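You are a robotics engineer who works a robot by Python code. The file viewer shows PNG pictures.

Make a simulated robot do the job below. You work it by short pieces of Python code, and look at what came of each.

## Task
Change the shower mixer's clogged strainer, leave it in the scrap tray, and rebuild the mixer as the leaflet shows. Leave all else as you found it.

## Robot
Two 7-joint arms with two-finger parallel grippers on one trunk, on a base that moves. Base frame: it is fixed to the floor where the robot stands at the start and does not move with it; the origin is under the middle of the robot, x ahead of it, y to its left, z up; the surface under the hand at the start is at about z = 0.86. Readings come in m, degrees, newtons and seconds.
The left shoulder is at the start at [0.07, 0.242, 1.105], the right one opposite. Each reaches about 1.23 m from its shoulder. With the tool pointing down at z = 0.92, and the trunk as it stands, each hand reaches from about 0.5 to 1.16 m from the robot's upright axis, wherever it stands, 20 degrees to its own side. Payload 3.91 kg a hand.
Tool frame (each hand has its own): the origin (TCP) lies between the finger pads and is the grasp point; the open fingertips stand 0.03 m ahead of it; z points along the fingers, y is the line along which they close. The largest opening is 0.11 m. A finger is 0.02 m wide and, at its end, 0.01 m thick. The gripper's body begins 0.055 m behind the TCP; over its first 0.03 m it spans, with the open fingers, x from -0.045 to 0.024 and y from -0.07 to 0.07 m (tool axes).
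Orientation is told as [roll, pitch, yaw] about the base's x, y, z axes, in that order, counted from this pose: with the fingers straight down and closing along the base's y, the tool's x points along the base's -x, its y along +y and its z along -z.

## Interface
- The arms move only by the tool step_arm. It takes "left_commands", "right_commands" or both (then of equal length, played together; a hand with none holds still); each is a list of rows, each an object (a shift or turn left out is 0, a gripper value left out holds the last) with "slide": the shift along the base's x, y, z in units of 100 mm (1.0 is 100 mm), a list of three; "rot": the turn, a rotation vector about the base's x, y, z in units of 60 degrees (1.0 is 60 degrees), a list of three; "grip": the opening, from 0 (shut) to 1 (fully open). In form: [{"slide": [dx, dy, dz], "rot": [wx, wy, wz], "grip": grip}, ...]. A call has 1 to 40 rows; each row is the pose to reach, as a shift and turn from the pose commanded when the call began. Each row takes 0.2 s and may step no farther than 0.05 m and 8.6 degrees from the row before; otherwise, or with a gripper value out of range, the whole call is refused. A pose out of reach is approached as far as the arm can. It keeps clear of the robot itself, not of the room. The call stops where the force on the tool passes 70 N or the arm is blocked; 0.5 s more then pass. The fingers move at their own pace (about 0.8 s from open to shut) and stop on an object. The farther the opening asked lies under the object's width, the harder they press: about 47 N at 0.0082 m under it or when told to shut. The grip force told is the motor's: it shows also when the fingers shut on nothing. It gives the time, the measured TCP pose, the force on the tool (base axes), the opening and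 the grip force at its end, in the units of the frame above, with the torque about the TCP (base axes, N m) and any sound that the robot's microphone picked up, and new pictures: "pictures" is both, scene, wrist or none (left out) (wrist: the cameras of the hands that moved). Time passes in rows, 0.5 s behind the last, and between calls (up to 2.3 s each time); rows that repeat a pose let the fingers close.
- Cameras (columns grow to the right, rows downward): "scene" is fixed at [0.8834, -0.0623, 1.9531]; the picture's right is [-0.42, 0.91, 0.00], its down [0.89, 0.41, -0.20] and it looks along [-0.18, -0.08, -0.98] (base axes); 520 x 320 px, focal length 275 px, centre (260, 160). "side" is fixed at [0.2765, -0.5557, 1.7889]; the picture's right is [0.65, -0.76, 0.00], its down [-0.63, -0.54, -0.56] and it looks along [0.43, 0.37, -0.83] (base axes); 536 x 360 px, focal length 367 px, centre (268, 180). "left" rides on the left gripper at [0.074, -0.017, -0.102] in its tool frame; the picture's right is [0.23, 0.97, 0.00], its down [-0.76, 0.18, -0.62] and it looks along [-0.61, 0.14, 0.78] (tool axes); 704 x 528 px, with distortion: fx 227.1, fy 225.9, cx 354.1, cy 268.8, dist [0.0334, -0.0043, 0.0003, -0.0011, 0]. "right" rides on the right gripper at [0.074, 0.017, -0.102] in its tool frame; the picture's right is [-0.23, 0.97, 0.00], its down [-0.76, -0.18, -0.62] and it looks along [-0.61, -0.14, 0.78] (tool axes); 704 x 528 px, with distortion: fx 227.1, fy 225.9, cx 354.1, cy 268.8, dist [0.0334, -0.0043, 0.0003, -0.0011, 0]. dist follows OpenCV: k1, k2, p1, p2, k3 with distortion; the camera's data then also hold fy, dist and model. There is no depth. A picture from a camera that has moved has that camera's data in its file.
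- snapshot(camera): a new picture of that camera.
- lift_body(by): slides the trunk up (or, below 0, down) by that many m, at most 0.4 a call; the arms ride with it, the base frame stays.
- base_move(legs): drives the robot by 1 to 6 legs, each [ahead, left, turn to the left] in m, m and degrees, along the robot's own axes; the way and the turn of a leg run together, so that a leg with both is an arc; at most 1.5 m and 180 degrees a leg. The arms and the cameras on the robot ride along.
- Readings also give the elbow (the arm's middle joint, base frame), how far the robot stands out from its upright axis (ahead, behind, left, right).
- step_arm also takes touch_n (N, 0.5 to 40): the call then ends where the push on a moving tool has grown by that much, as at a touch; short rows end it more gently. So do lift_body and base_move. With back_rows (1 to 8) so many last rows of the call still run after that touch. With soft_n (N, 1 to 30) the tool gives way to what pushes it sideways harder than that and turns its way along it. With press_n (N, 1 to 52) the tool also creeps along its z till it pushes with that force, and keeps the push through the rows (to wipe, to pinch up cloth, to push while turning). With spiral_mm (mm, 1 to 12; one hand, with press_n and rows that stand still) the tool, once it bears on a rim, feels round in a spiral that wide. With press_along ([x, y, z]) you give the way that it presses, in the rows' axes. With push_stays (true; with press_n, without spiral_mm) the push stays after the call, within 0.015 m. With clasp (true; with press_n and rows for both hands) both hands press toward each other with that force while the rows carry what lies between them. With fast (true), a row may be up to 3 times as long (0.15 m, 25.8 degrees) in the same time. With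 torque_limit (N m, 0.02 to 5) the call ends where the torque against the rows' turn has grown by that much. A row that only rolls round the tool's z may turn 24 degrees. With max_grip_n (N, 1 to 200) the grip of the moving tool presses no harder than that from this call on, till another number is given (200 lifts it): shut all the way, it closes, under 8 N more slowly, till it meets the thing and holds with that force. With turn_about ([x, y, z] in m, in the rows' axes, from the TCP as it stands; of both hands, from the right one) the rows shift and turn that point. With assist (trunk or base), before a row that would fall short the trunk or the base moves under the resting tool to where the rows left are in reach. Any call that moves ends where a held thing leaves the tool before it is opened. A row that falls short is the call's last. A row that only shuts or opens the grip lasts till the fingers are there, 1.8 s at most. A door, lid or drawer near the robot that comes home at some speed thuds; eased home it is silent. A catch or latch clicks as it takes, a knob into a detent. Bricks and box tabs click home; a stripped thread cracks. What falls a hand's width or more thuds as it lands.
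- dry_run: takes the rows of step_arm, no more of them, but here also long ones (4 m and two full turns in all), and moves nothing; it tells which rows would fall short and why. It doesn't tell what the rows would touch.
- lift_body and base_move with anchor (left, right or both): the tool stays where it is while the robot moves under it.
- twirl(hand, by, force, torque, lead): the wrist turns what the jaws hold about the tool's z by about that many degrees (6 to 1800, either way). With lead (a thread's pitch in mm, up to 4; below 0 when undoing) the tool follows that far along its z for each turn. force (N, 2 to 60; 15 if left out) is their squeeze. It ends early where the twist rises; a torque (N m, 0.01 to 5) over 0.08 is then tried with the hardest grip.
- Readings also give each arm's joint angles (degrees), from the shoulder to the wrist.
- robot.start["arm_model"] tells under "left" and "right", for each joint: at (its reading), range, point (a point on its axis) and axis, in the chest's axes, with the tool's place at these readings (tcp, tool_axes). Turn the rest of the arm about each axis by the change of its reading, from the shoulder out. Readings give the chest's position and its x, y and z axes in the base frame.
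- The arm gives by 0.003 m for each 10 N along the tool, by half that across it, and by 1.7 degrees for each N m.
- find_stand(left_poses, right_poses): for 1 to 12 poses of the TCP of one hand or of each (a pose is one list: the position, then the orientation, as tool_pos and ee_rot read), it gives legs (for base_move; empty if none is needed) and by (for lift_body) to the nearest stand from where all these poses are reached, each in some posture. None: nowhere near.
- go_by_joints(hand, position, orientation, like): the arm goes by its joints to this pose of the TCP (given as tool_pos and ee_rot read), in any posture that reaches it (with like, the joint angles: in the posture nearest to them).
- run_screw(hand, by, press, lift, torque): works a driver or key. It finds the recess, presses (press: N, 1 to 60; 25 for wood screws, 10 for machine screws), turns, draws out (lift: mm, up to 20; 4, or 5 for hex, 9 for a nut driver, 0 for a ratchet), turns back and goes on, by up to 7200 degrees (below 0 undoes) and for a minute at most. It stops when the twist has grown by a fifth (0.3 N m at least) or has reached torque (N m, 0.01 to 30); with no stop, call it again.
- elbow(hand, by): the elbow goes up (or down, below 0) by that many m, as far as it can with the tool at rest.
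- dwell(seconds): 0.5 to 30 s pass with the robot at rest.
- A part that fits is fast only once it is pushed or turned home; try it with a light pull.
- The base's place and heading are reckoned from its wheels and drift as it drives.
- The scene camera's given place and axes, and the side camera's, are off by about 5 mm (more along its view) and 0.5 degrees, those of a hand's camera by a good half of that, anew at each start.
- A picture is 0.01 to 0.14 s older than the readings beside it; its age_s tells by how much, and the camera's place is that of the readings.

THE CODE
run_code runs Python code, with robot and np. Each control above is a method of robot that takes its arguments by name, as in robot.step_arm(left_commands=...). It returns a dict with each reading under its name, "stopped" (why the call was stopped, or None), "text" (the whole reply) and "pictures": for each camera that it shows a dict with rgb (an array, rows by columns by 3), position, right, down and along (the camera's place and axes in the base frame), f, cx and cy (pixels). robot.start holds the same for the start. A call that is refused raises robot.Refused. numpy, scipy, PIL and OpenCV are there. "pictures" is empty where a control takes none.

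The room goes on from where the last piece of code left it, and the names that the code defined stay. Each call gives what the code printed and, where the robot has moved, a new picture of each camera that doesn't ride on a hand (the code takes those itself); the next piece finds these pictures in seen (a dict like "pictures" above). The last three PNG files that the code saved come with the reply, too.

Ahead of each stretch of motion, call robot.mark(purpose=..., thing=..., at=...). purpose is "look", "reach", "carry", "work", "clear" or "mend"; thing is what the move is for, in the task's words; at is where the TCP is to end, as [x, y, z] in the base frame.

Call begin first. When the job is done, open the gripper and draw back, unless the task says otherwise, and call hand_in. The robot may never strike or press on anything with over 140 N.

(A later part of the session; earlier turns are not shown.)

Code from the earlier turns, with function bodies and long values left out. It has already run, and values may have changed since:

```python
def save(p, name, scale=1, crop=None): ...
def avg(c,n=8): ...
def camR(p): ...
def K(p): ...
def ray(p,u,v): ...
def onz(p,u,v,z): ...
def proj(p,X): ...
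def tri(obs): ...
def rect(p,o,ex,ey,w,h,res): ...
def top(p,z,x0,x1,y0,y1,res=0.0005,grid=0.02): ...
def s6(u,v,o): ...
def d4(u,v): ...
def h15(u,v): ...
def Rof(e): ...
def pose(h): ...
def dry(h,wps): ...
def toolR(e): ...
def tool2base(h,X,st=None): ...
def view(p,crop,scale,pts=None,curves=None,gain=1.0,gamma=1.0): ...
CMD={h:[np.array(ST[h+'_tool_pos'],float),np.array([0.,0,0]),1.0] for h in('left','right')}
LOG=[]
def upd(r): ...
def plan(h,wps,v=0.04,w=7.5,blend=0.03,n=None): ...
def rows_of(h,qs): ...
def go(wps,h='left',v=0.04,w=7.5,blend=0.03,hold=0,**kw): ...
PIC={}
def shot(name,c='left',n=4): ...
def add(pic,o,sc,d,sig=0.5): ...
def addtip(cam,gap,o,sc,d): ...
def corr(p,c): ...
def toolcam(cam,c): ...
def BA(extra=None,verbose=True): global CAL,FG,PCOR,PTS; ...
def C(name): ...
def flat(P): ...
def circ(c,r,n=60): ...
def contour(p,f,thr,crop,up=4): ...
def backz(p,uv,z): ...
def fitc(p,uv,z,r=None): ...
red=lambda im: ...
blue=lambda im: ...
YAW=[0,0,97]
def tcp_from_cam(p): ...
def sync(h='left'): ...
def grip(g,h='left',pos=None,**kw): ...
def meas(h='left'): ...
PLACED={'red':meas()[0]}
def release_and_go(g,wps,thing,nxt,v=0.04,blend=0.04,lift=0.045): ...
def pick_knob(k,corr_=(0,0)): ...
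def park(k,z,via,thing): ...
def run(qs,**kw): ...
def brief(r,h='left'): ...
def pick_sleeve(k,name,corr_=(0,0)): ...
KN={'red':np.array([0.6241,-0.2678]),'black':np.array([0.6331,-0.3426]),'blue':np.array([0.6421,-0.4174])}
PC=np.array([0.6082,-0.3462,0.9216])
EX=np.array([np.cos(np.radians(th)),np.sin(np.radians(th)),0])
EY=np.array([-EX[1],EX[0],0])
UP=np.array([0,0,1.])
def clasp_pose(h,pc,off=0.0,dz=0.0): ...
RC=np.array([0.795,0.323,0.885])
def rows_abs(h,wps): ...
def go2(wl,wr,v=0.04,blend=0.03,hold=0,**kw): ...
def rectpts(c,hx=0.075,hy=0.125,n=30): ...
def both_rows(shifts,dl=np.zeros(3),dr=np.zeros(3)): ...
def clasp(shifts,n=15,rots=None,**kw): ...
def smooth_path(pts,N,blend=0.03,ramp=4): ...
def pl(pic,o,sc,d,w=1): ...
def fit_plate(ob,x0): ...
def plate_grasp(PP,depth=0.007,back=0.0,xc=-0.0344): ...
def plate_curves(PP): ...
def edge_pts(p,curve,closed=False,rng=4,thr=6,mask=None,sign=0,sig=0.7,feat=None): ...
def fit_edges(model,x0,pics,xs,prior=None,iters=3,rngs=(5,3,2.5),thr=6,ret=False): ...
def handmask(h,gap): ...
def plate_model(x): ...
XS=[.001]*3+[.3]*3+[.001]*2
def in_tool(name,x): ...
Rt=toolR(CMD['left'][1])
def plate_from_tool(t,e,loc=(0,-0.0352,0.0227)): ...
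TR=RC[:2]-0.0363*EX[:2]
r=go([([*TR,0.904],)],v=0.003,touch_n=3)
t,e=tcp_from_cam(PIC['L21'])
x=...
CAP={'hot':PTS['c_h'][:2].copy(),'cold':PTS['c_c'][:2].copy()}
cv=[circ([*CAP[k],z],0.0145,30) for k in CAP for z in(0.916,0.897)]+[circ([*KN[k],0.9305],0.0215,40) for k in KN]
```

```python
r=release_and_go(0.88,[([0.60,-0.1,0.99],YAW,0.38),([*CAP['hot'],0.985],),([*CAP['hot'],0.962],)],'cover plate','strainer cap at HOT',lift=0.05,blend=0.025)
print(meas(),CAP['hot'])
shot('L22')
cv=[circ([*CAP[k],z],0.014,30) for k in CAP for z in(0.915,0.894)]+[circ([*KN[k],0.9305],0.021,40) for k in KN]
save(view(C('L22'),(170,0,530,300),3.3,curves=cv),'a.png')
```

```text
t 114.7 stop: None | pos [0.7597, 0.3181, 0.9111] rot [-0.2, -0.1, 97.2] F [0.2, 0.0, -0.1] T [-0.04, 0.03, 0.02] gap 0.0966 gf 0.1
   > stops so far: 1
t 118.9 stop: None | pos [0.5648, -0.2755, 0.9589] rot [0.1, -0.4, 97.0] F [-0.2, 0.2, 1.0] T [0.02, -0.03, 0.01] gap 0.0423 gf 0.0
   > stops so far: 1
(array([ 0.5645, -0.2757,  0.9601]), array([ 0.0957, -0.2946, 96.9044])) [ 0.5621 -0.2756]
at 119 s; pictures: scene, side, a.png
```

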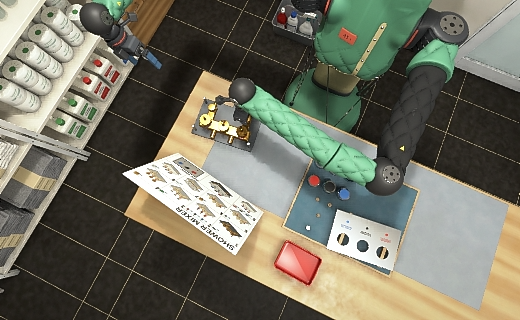

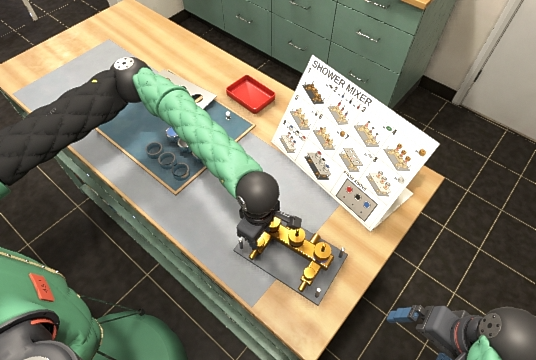

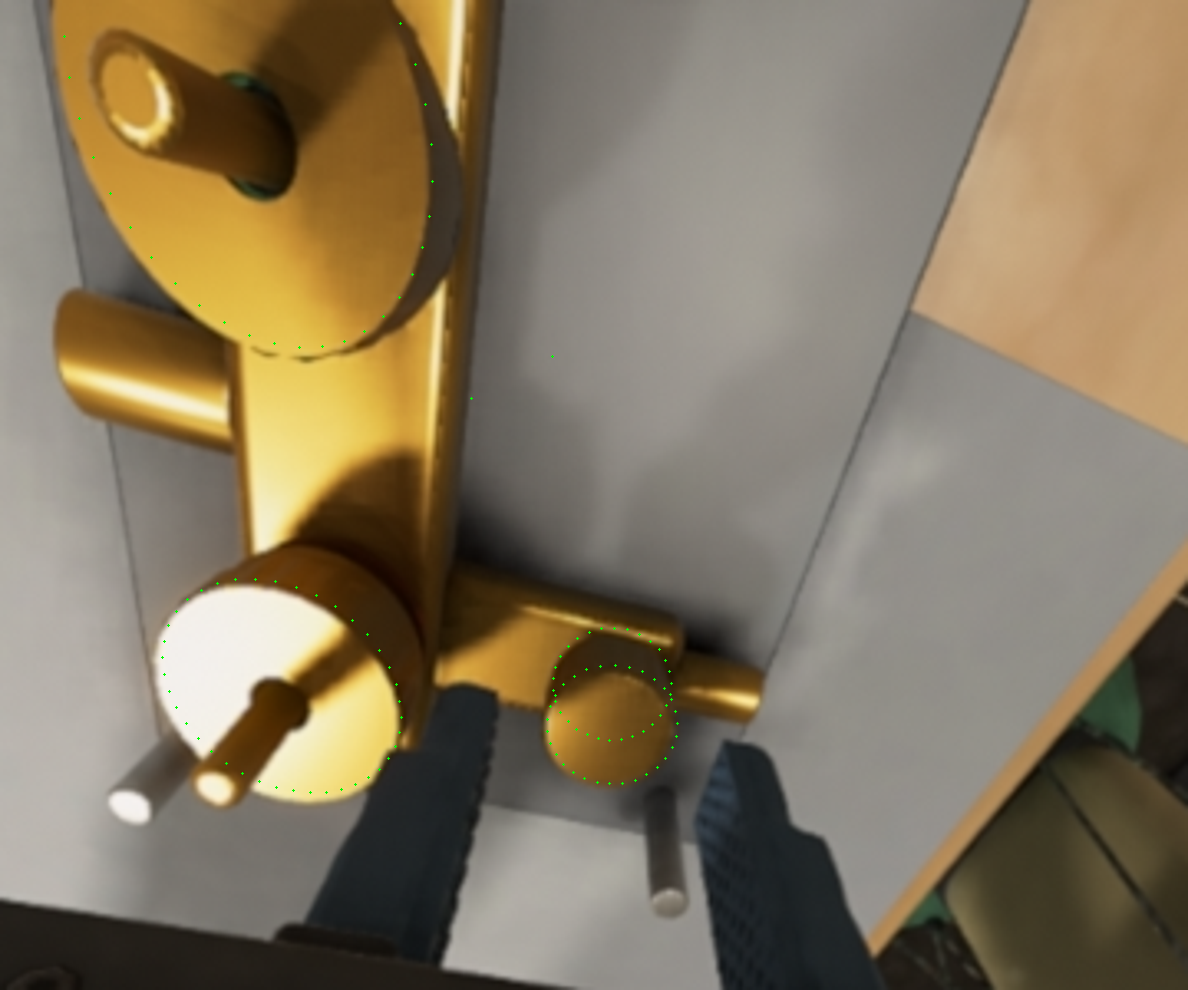

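```python
def fit_circle(name,c0,r0,z,gap,rngs=(5,3,2),fixr=False,arc=None,thr=4,sign=0):
    def model(x):
        c=circ([x[0],x[1],z],x[2],72)
        if arc is not None: 
            t=np.radians(np.linspace(*arc,60)); return [(np.c_[x[0]+x[2]*np.cos(t),x[1]+x[2]*np.sin(t),0*t+z],False,sign)]
        return [(c,True,sign)]
    return fit_edges(model,[c0[0],c0[1],r0],[(C(name),handmask(PIC[name]['cam'],gap))],[.001]*3,prior=[.01,.01,1e-5 if fixr else .003],rngs=rngs,thr=thr)
t,e=tcp_from_cam(PIC['L22'])
xc=fit_circle('L22',CAP['hot']+[0.0005,0.001],0.0137,0.915,0.042,rngs=(2.5,2,2)); xn=fit_circle('L22',KN['red']+[0.0005,0.001],0.021,0.9305,0.042,rngs=(3,2,2))
print(xc,xn,t, xc[:2]-t[:2], xn[:2]-KN['red'])
d=xc[:2]-t[:2]
p=CMD['left'][0].copy(); p[:2]+=d; p[2]+=0.930-meas()[0][2]
robot.mark(purpose='reach',thing='strainer cap at HOT',at=[*CAP['hot'],0.93])
r=go([(p,)],v=0.012)
shot('L23'); t,e=tcp_from_cam(PIC['L23'])
xc=fit_circle('L23',CAP['hot'],0.0137,0.915,0.042,rngs=(3,2,2)); print(xc,t,xc[:2]-t[:2])
save(view(C('L23'),(230,80,470,300),5,curves=[circ([*xc[:2],0.915],xc[2],40)]),'a.png')
```

```text
edges 68 med res 0.13 px
  edges 52 med res 0.14 px
[ 0.5624 -0.2742  0.0136] [ 0.6247 -0.2655  0.0216] [ 0.5642 -0.2759  0.9612] [-0.0017  0.0017] [0.0006 0.0023]
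t 120.5 stop: None | pos [0.5617, -0.2763, 0.9301] rot [0.0, -0.4, 97.0] F [1.4, 0.0, -0.5] T [0.02, -0.01, -0.01] gap 0.0423 gf 0.1
   > stops so far: 1
  edges 66 med res 0.16 px
[ 0.5625 -0.2755  0.0135] [ 0.5611 -0.2759  0.9313] [0.0014 0.0004]
at 121 s; pictures: scene, side, a.png
```

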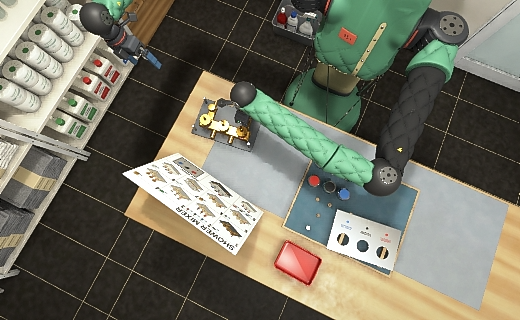

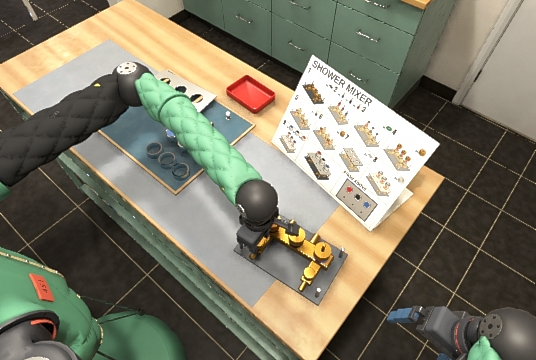

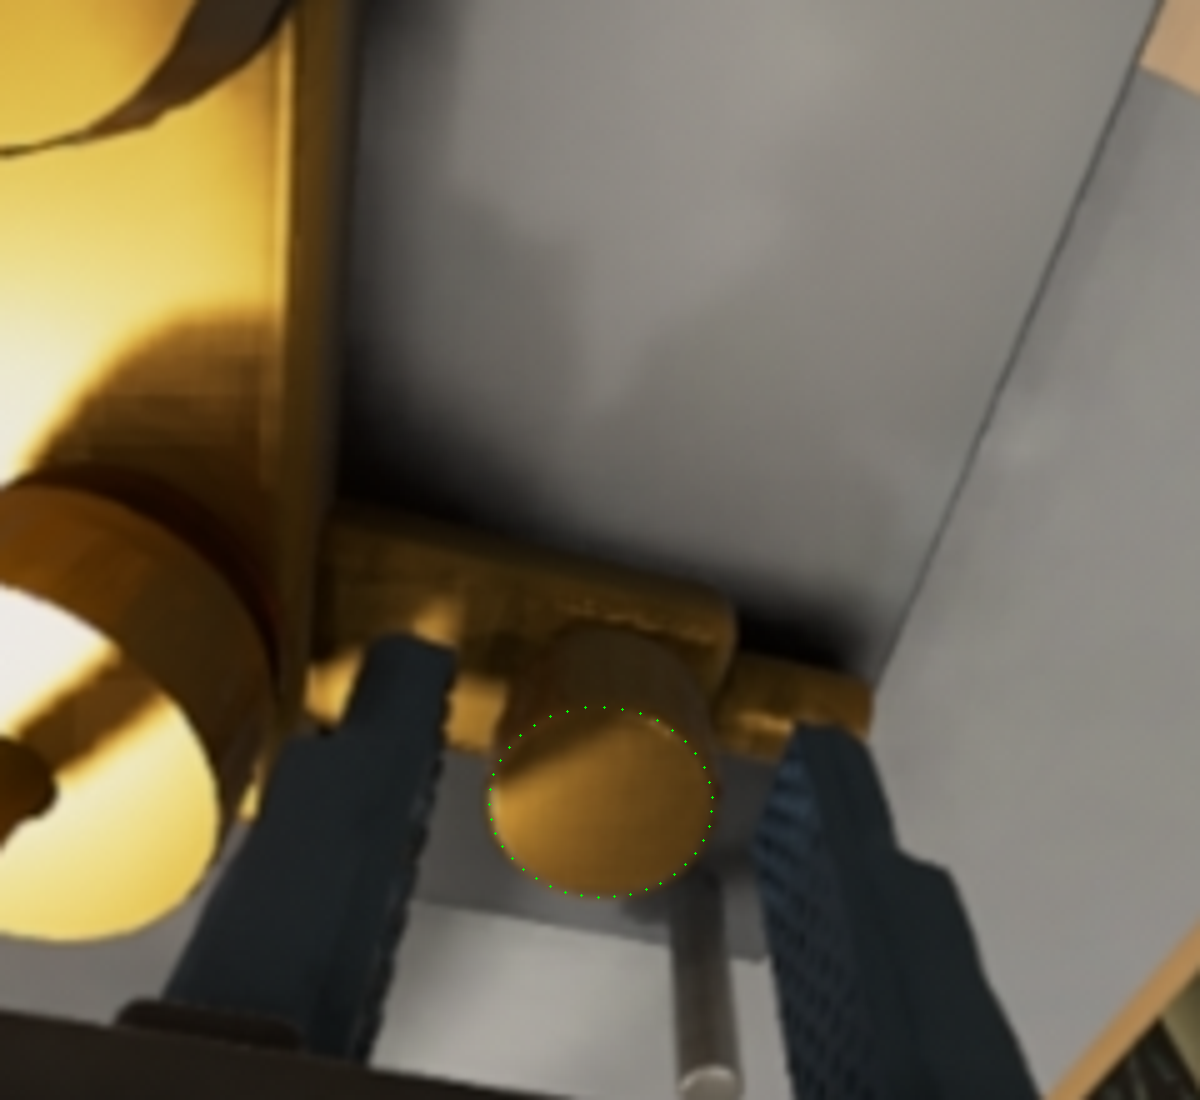

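```python
p=CMD['left'][0].copy(); p[:2]+=(0.001,0.0003)
r=grip(0.0,pos=p,max_grip_n=20)
shot('G_c_hot'); print(meas())
robot.mark(purpose='work',thing='strainer cap at HOT, pull off',at=[*p[:2],0.965])
r=go([([*p[:2],p[2]+0.035],)],v=0.007,touch_n=14)
shot('L24');shot('R24','right');PCOR['R24']=PCOR['R18']
save(view(C('L24'),(230,80,470,300),5),'a.png')
save(view(C('R24'),(500,40,704,200),6),'b.png')
```

```text
t 121.8 stop: None | pos [0.5627, -0.2755, 0.9312] rot [0.1, -0.1, 96.9] F [-2.5, -0.3, 1.1] T [-0.02, 0.02, -0.02] gap 0.0273 gf 18.2
   > stops so far: 1
(array([ 0.5628, -0.2759,  0.9313]), array([ 0.1102, -0.1423, 96.9221]))
t 123.5 stop: stopped in row 5 (left hand): the held thing left the tool; the commanded pose is now the measured one | pos [0.561, -0.2743, 0.9539] rot [0.1, -0.2, 96.9] F [0.2, 0.7, 0.0] T [-0.01, -0.03, 0.0] gap 0.0156 gf 0.1
   > stops so far: 1
at 124 s; pictures: scene, side, a.png, b.png
```

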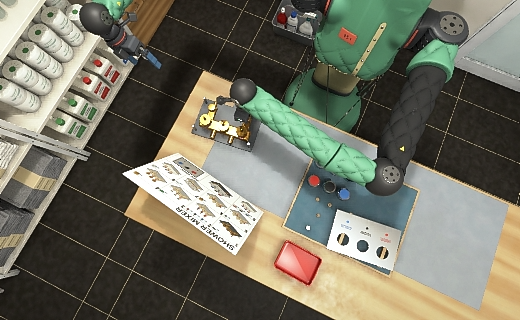

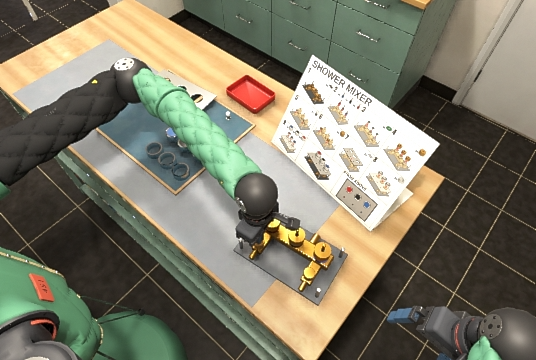

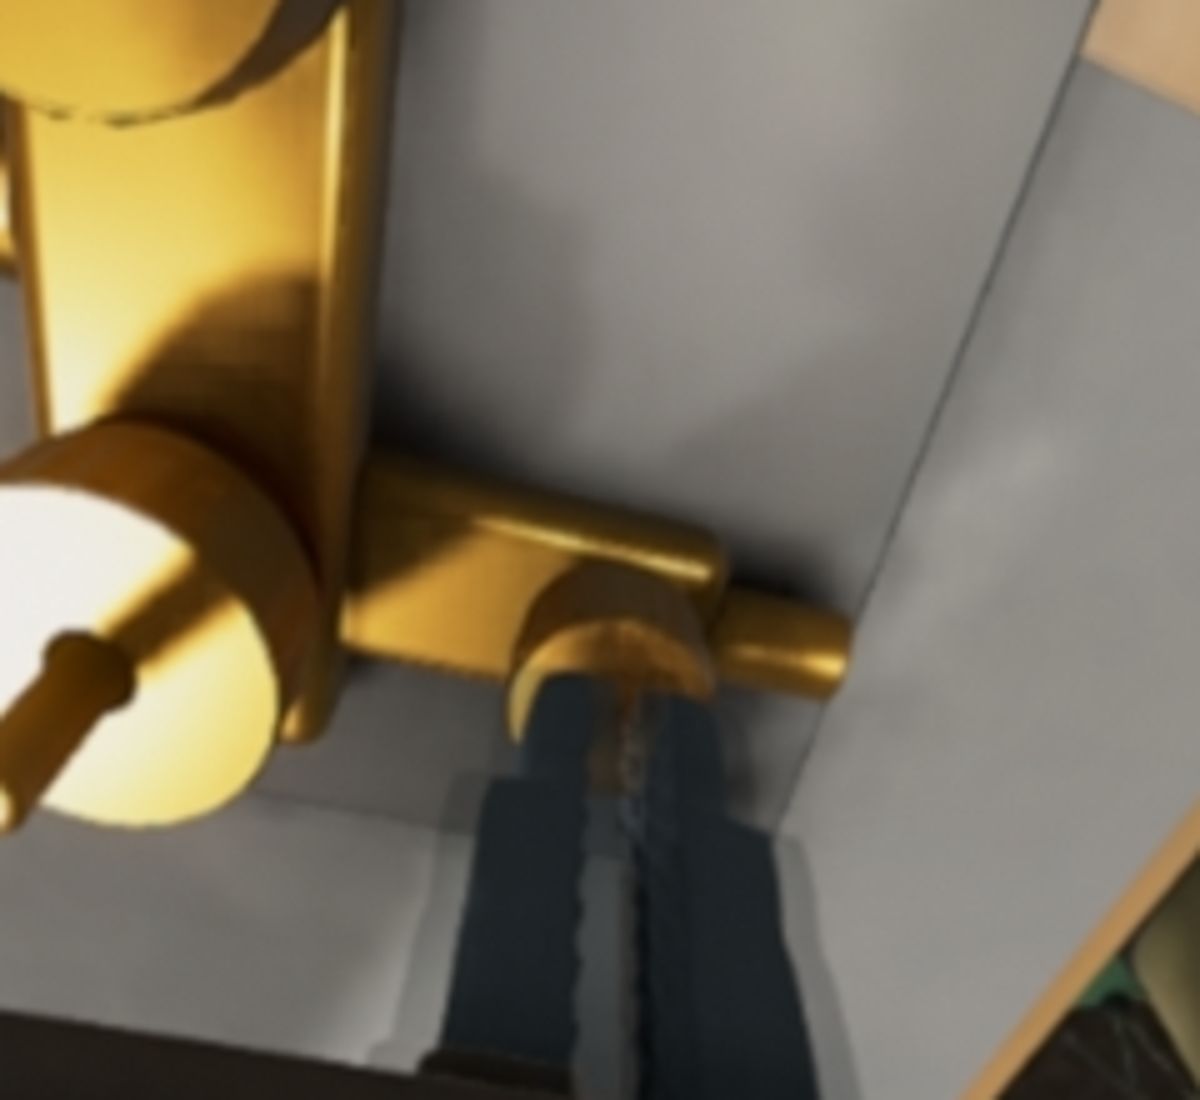

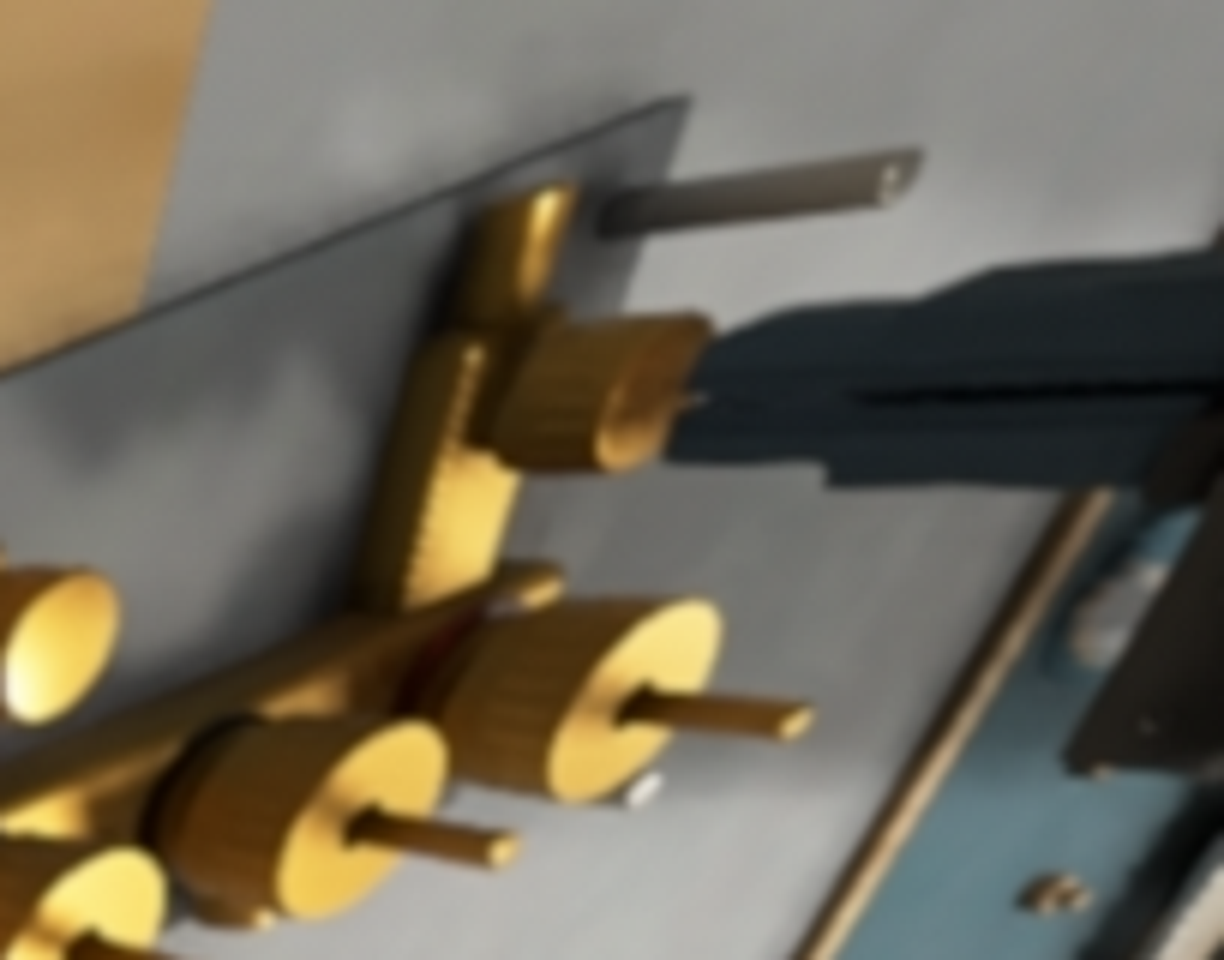

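```python
o=PTS['lTL']; lex=PTS['lTR']-o; W=np.linalg.norm(lex); lex/=W; ley=PTS['lBL']-o; H=np.linalg.norm(ley); ley/=H
def leaf(name,a0,a1,b0,b1,res=0.00025): return rect(C(name),o+a0*lex+b0*ley,lex,ley,a1-a0,b1-b0,res)
ims=[leaf(n,0.10,0.225,0.11,0.215) for n in('right0','left0','L1','L4','R4','L22')]
save(np.vstack([np.hstack(ims[:3]),np.hstack(ims[3:])]),'a.png')
save(leaf('D21',0,W,0,H,0.0004),'b.png')
save(PIC['L24'],'c.png',1.5)
```

```text
at 124 s; pictures: a.png, b.png, c.png
```

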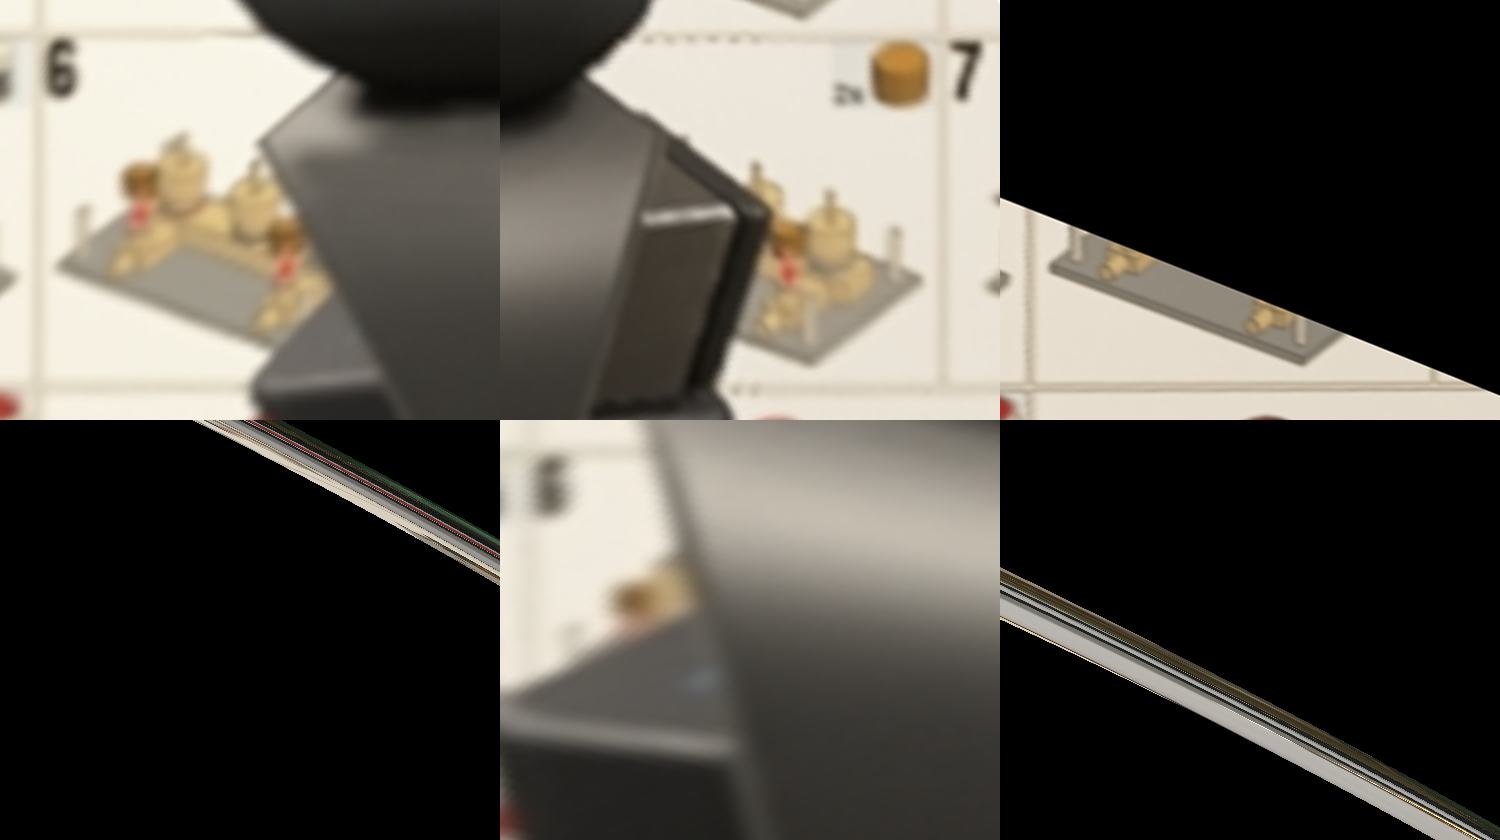

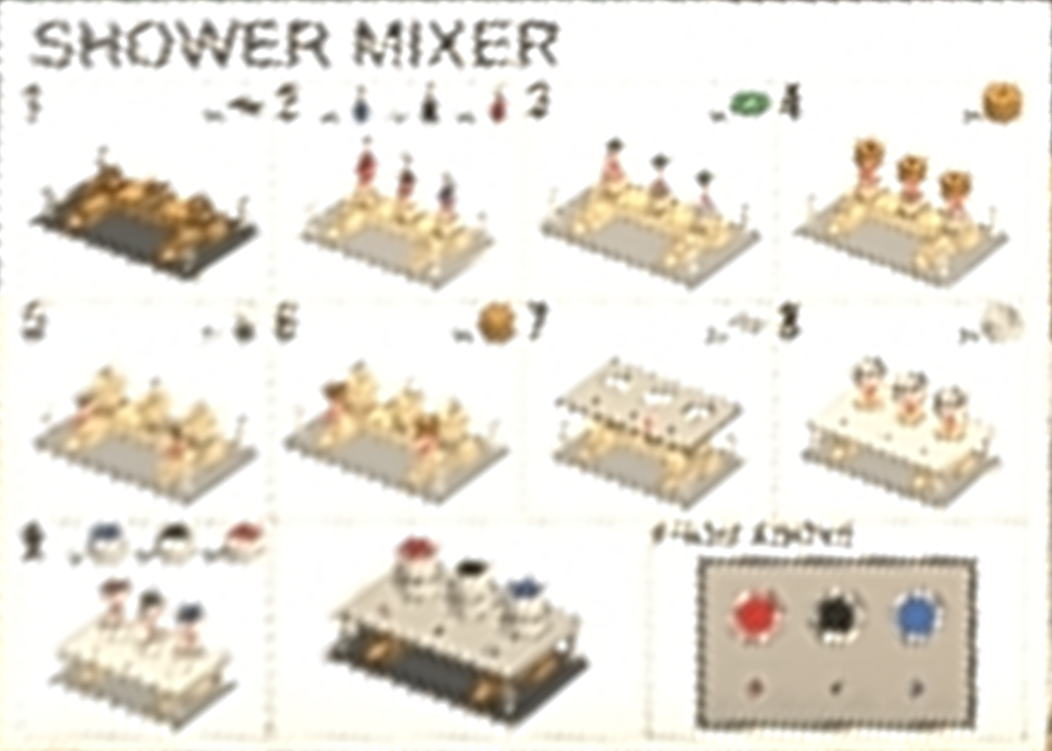

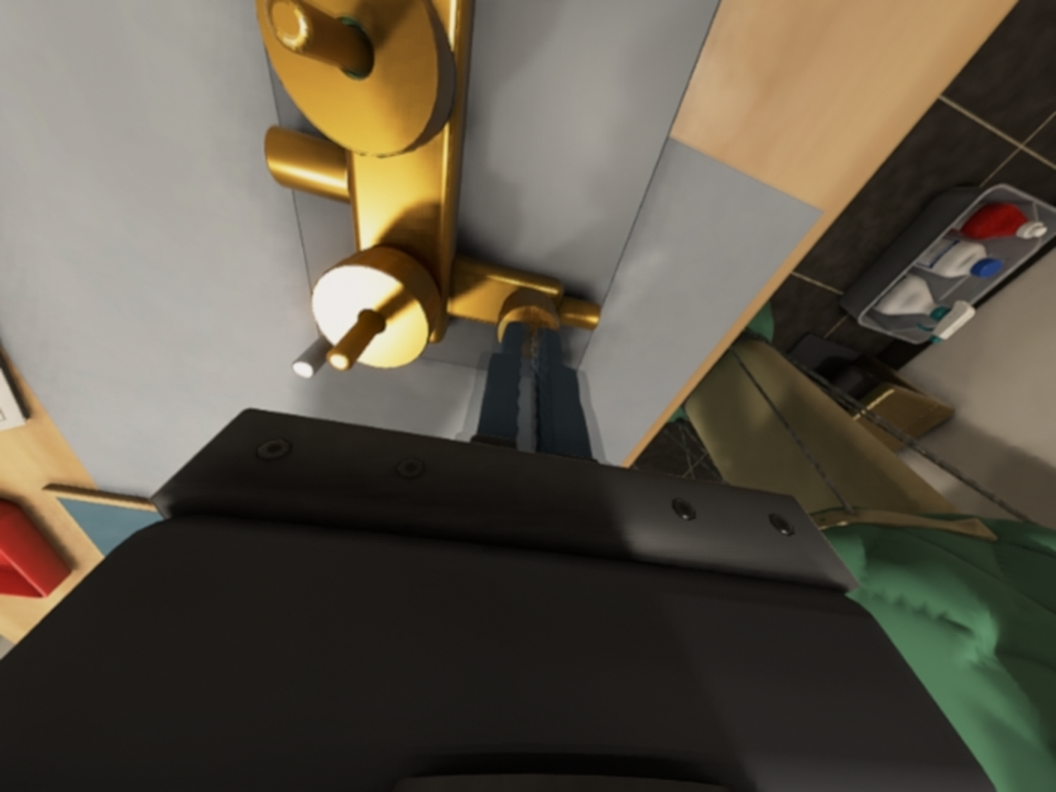

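```python
r=robot.snapshot(camera='left')
sync(); CMD['left'][2]=0.0
robot.mark(purpose='reach',thing='strainer cap at HOT',at=[*CAP['hot'],0.929])
p0=CMD['left'][0].copy(); e=CMD['left'][1]
CAP['hot']=np.array([0.5625,-0.2755])
qs=[np.r_[p0,e,0.36],np.r_[CAP['hot'],0.948,e,0.36],np.r_[CAP['hot'],0.938,e,0.36],np.r_[CAP['hot'],0.931,e,0.36],np.r_[CAP['hot'],0.929,e,0.36]]
r=run({'left':qs})
shot('L25'); t,e_=tcp_from_cam(PIC['L25'])
xc=fit_circle('L25',CAP['hot'],0.0136,0.915,0.04,rngs=(3,2,2)); print(xc,t,xc[:2]-t[:2],meas())
```

```text
t 126.1 stop: None | pos [0.5621, -0.2759, 0.9291] rot [0.1, 0.1, 97.0] F [-0.7, -0.9, 0.6] T [0.02, 0.0, 0.0] gap 0.0393 gf 0.0
   > stops so far: 1
  edges 62 med res 0.13 px
[ 0.5636 -0.2751  0.0134] [ 0.5633 -0.2753  0.9292] [0.0003 0.0002] (array([ 0.5627, -0.2756,  0.9292]), array([ 0.0327,  0.0576, 96.8415]))
at 126 s; pictures: scene, side
```

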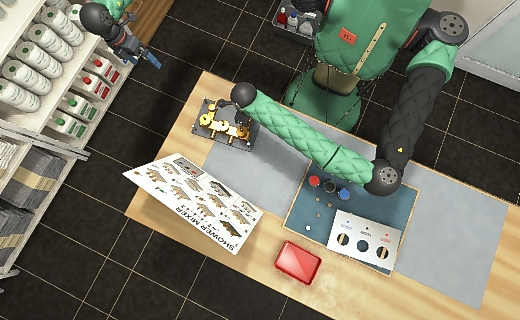

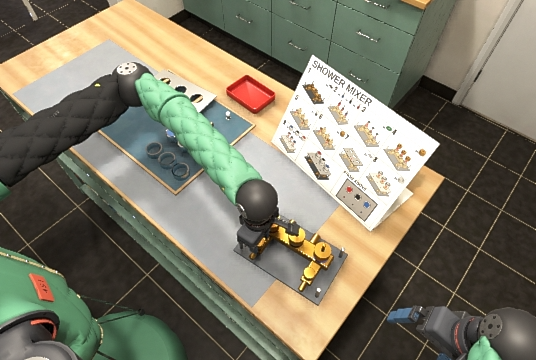

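```python
robot.mark(purpose='work',thing='strainer cap at HOT, unscrew',at=[*CAP['hot'],0.933])
r=grip(0.0,max_grip_n=200)
r=robot.twirl(hand='left',by=-360,force=30,torque=0.6,lead=-2); upd(r); print(r['text'])
shot('L26');shot('R26','right');PCOR['R26']=PCOR['R18']
save(view(C('L26'),(230,80,470,300),5),'a.png')
save(view(C('R26'),(500,40,704,200),6),'b.png')
```

```text
t 126.6 stop: None | pos [0.5629, -0.2746, 0.9297] rot [0.2, 0.0, 97.0] F [-0.9, 0.0, 0.4] T [0.01, 0.0, 0.01] gap 0.0272 gf 47.0
   > stops so far: 1
time_s: 161.0
left_tool_pos: [0.5638, -0.2748, 0.9319]
left_ee_rot: [0.5, -0.1, 96.7]
left_contact_force: [0.0, 0.3, -0.2]
left_mean force: [-0.54, 0.35, 0.06]
left_ft_torque: [0.04, 0.03, 0.04]
left_finger_gap: 0.0426
left_finger_force: 0.0
left_joint angles: [90.4, 2.6, -88.1, 103.2, -89.2, 91.4, 17.4]
left_elbow: [0.609, 0.2291, 1.1107]
right_tool_pos: [0.5689, -0.6811, 1.0584]
right_ee_rot: [19.5, 0.3, 4.7]
right_contact_force: [0.5, -0.5, -0.4]
right_mean force: [0.1, 0.08, -0.11]
right_ft_torque: [0.02, -0.02, -0.02]
right_finger_gap: 0.1102
right_finger_force: 0.0
right_joint angles: [81.8, 92.3, -66.8, 101.9, -67.1, 101.9, -170.1]
right_elbow: [0.0845, -0.7849, 1.1188]
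trunk travel left (down, up): [-0.553, 0.387]
robot x, y, heading: [0.001, 0.0046, 0.1]
stands out: [0.69, 0.27, 0.313, 0.866]
chest position: [0.0078, -0.0058, 1.1056]
chest axes: [[1.0, 0.0001, -0.0077], [0.0, 1.0, 0.0061], [0.0077, -0.0061, 1.0]]
stops so far: 1
fingers rolled: -360.0
strokes: 4
at 161 s; pictures: scene, side, a.png, b.png
```

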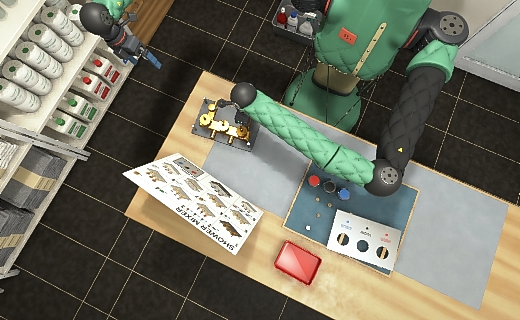

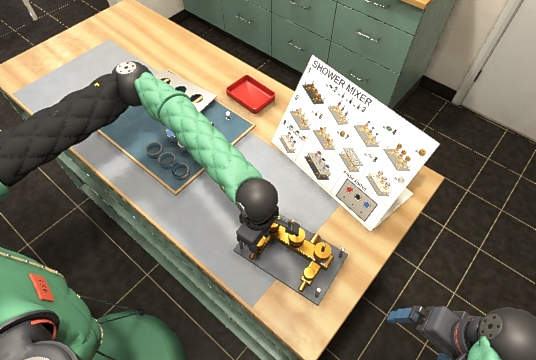

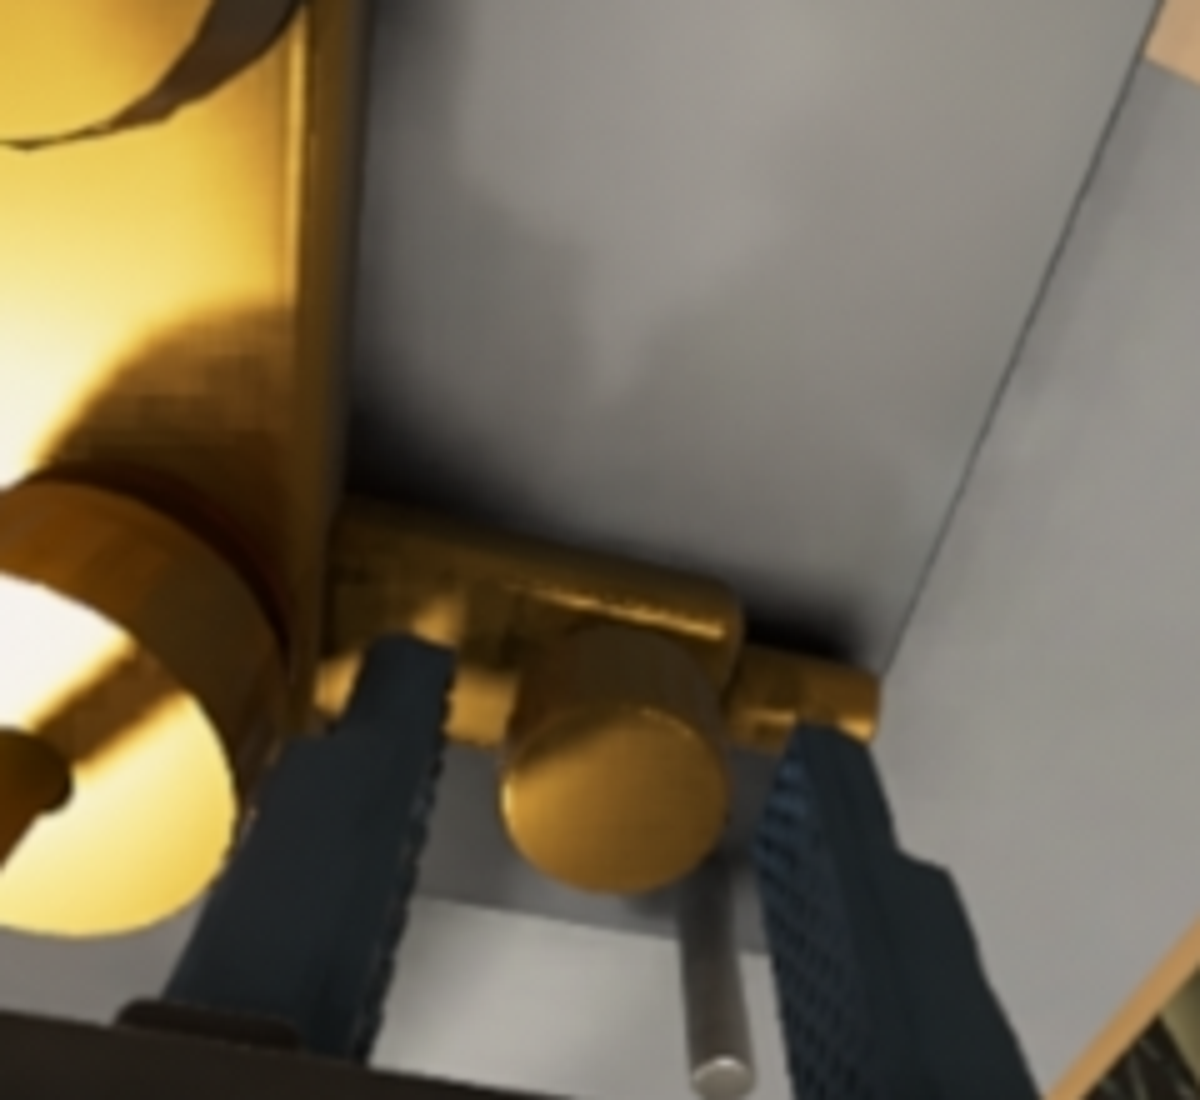

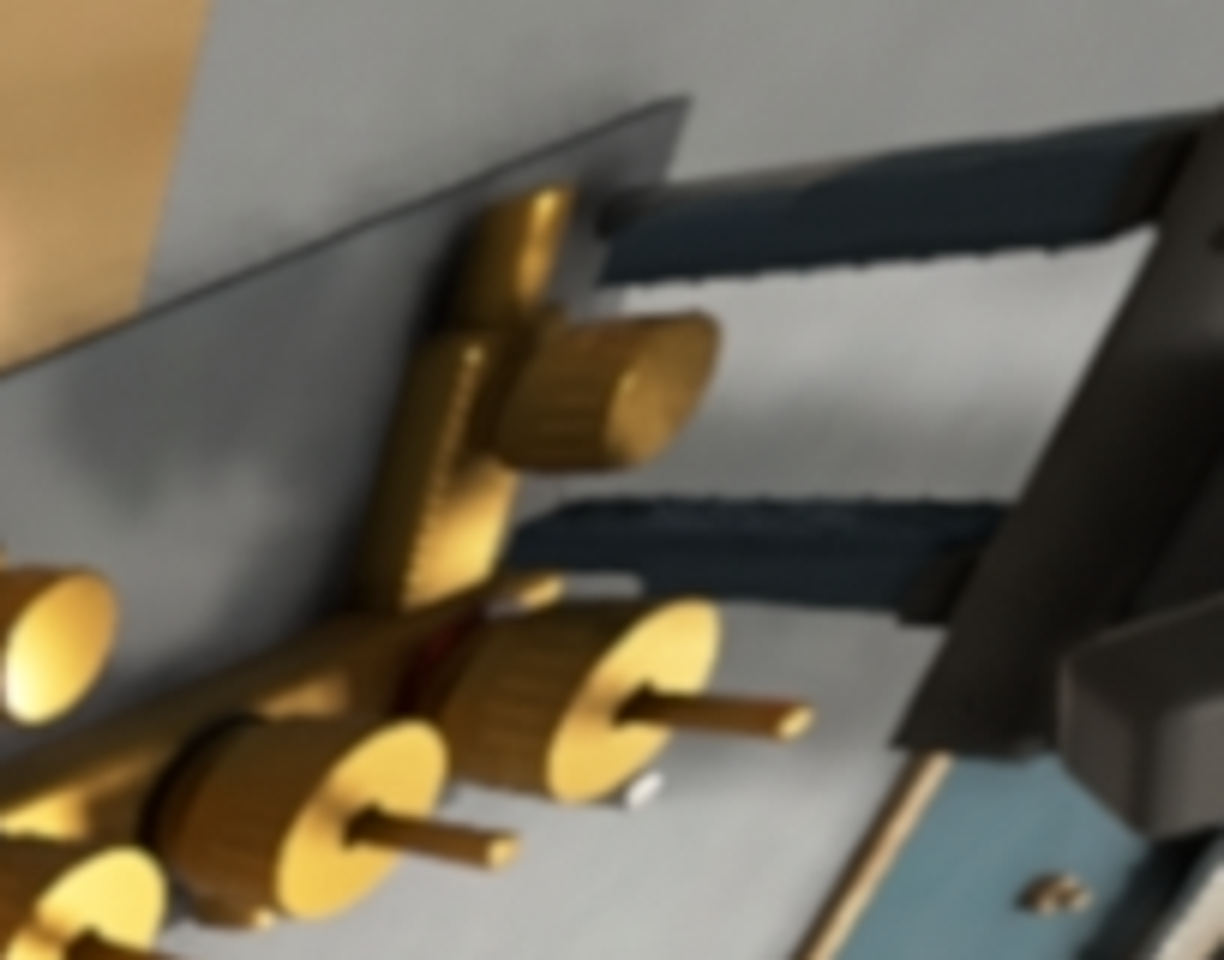

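```python
def cap_z(name,c,z0=0.915,r=0.0136):
    def model(x): return [(circ([c[0]+x[1],c[1]+x[2],x[0]],r,72),True,0)]
    return fit_edges(model,[z0,0,0],[(C(name),None)],[.001]*3,prior=[.01,.0003,1e-5],rngs=(2.5,2,1.5),thr=3)
for n in('R18','R21','R26'): print(n,cap_z(n,CAP['hot'],0.915 if n!='R26' else 0.9165))
a=view(C('R21'),(570,80,630,130),10);b=view(C('R26'),(570,80,630,130),10)
save(np.vstack([a,b]),'a.png')
```

```text
edges 69 med res 0.27 px
R18 [ 0.9138 -0.0003 -0.    ]
  edges 72 med res 0.27 px
R21 [ 0.9149 -0.0006  0.    ]
  edges 66 med res 0.17 px
R26 [ 0.9157 -0.0004 -0.    ]
at 161 s; pictures: a.png
```

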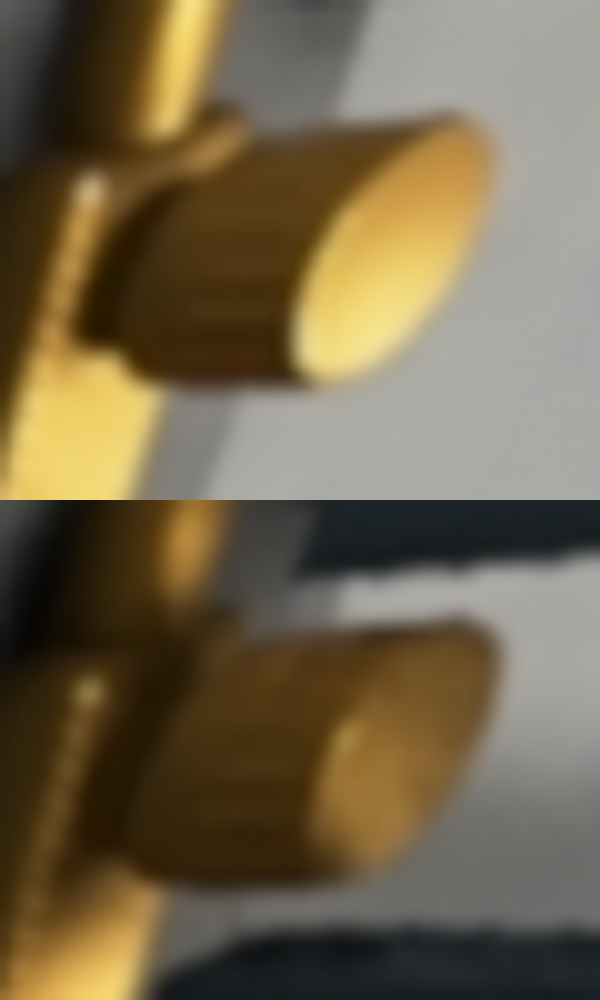

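```python
def run_yaw(steps,**kw):
    """steps: list of (pos, yaw, grip); pure yaw turns, unwrapped"""
    p0,e0,g0=CMD['left']
    rows=[{'slide':((np.array(p)-p0)*10).tolist(),'rot':[0,0,(y-e0[2])/60],'grip':float(g)} for p,y,g in steps]
    r=robot.step_arm(left_commands=rows,**kw); upd(r); LOG.append({k:v for k,v in r.items() if k!='pictures'})
    p,y,g=steps[-1]; CMD['left']=[np.array(p,float),np.array([e0[0],e0[1],y],float),float(g)]
    if r['stopped']:
        ym=r['left_ee_rot'][2]; ys=np.array([e0[2]]+[s[1] for s in steps]); 
        import re
        i=int(re.search(r'row (\d+)',r['stopped']).group(1)); ref=ys[min(i,len(ys)-1)]
        CMD['left'][1][2]=ym+360*np.round((ref-ym)/360); CMD['left'][0]=np.array(steps[i-1][0],float); CMD['left'][2]=float(steps[i-1][2])
    brief(r); print('   mean F',r.get('left_mean force'),'j',r['left_joint angles'],[l for l in r['text'].split('\n') if l.startswith('left joints')])
    return r
def sweep(p0,p1,y0,y1,g,step=22):
    n=max(1,int(np.ceil(abs(y1-y0)/step))); return [(np.array(p0)+(np.array(p1)-np.array(p0))*k/n,y0+(y1-y0)*k/n,g) for k in range(1,n+1)]
GO,GC=0.35,0.2
def undo_stroke(xy,z,y0=-53,y1=247,pitch=0.0015,pull=0.0025):
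    p,e,g=CMD['left']; a=np.r_[xy,z]; b=a+[0,0,pitch*(y1-y0)/360]; st=[]
    if g<GO-0.02: st.append((p,e[2],GO))
    st+=sweep(p,a,e[2],y0,GO)+[(a,y0,GC)]+sweep(a,b,y0,y1,GC)+[(b+[0,0,pull],y1,GC)]*3
    return run_yaw(st)
t,e=meas(); print(t,e)
CMD['left']=[t.copy(),np.array([0,0,97.]),0.387]
r=undo_stroke(CAP['hot']+[0.0002,0],0.9305)
```

```text
[ 0.5629 -0.275   0.9317] [ 0.5355 -0.0566 96.7438]
t 166.6 stop: None | pos [0.5617, -0.2751, 0.9312] rot [0.2, 0.3, -113.2] F [1.5, 2.1, -5.3] T [0.01, -0.04, 0.0] gap 0.0267 gf 27.4
   > stops so far: 1
   mean F [0.86, 2.94, -4.83] j [91.1, 2.5, -88.8, 103.5, -89.4, 91.0, 167.9] ["left joints allow a turn about the tool's z of: [330.0, 0.0]"]
at 167 s; pictures: scene, side
```

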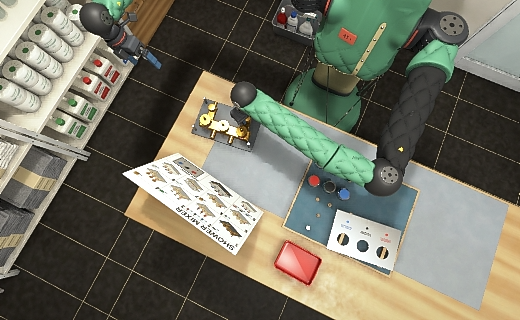

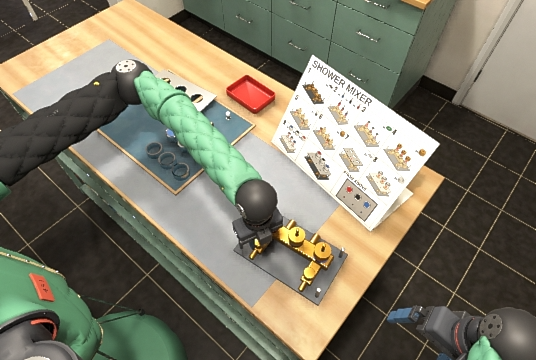

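```python
TURN={'hot':660}
z=0.9318
for i in range(2):
    r=undo_stroke(CAP['hot']+[0.0002,0.0002],z,-70,230); TURN['hot']+=300; z+=0.00125
    if r['stopped'] or r['left_mean force'][2]>-1.8: break
print(TURN,meas())
shot('R27','right');PCOR['R27']=PCOR['R18']
save(view(C('R27'),(500,40,704,200),6),'a.png')
save(shot('L27'),'b.png',1.5)
```

```text
t 175.4 stop: None | pos [0.5619, -0.2765, 0.9327] rot [0.2, 0.1, -130.4] F [-4.3, -1.3, -9.4] T [-0.07, 0.0, 0.01] gap 0.0262 gf 23.6
   > stops so far: 1
   mean F [-4.79, -1.38, -8.21] j [90.6, 2.4, -88.3, 103.5, -89.5, 91.3, 150.8] ["left joints allow a turn about the tool's z of: [320.0, -20.0]"]
t 184.4 stop: None | pos [0.5619, -0.2752, 0.9374] rot [0.1, 0.2, -130.3] F [0.8, 0.4, -0.3] T [0.0, -0.02, 0.0] gap 0.027 gf 27.9
   > stops so far: 1
   mean F [0.04, 0.6, -0.82] j [91.2, 2.4, -88.3, 103.4, -89.0, 91.3, 150.7] ["left joints allow a turn about the tool's z of: [320.0, -20.0]"]
{'hot': 1260} (array([ 0.5612, -0.2753,  0.9376]), array([   0.0437,    0.2259, -130.3708]))
at 184 s; pictures: scene, side, a.png, b.png
```

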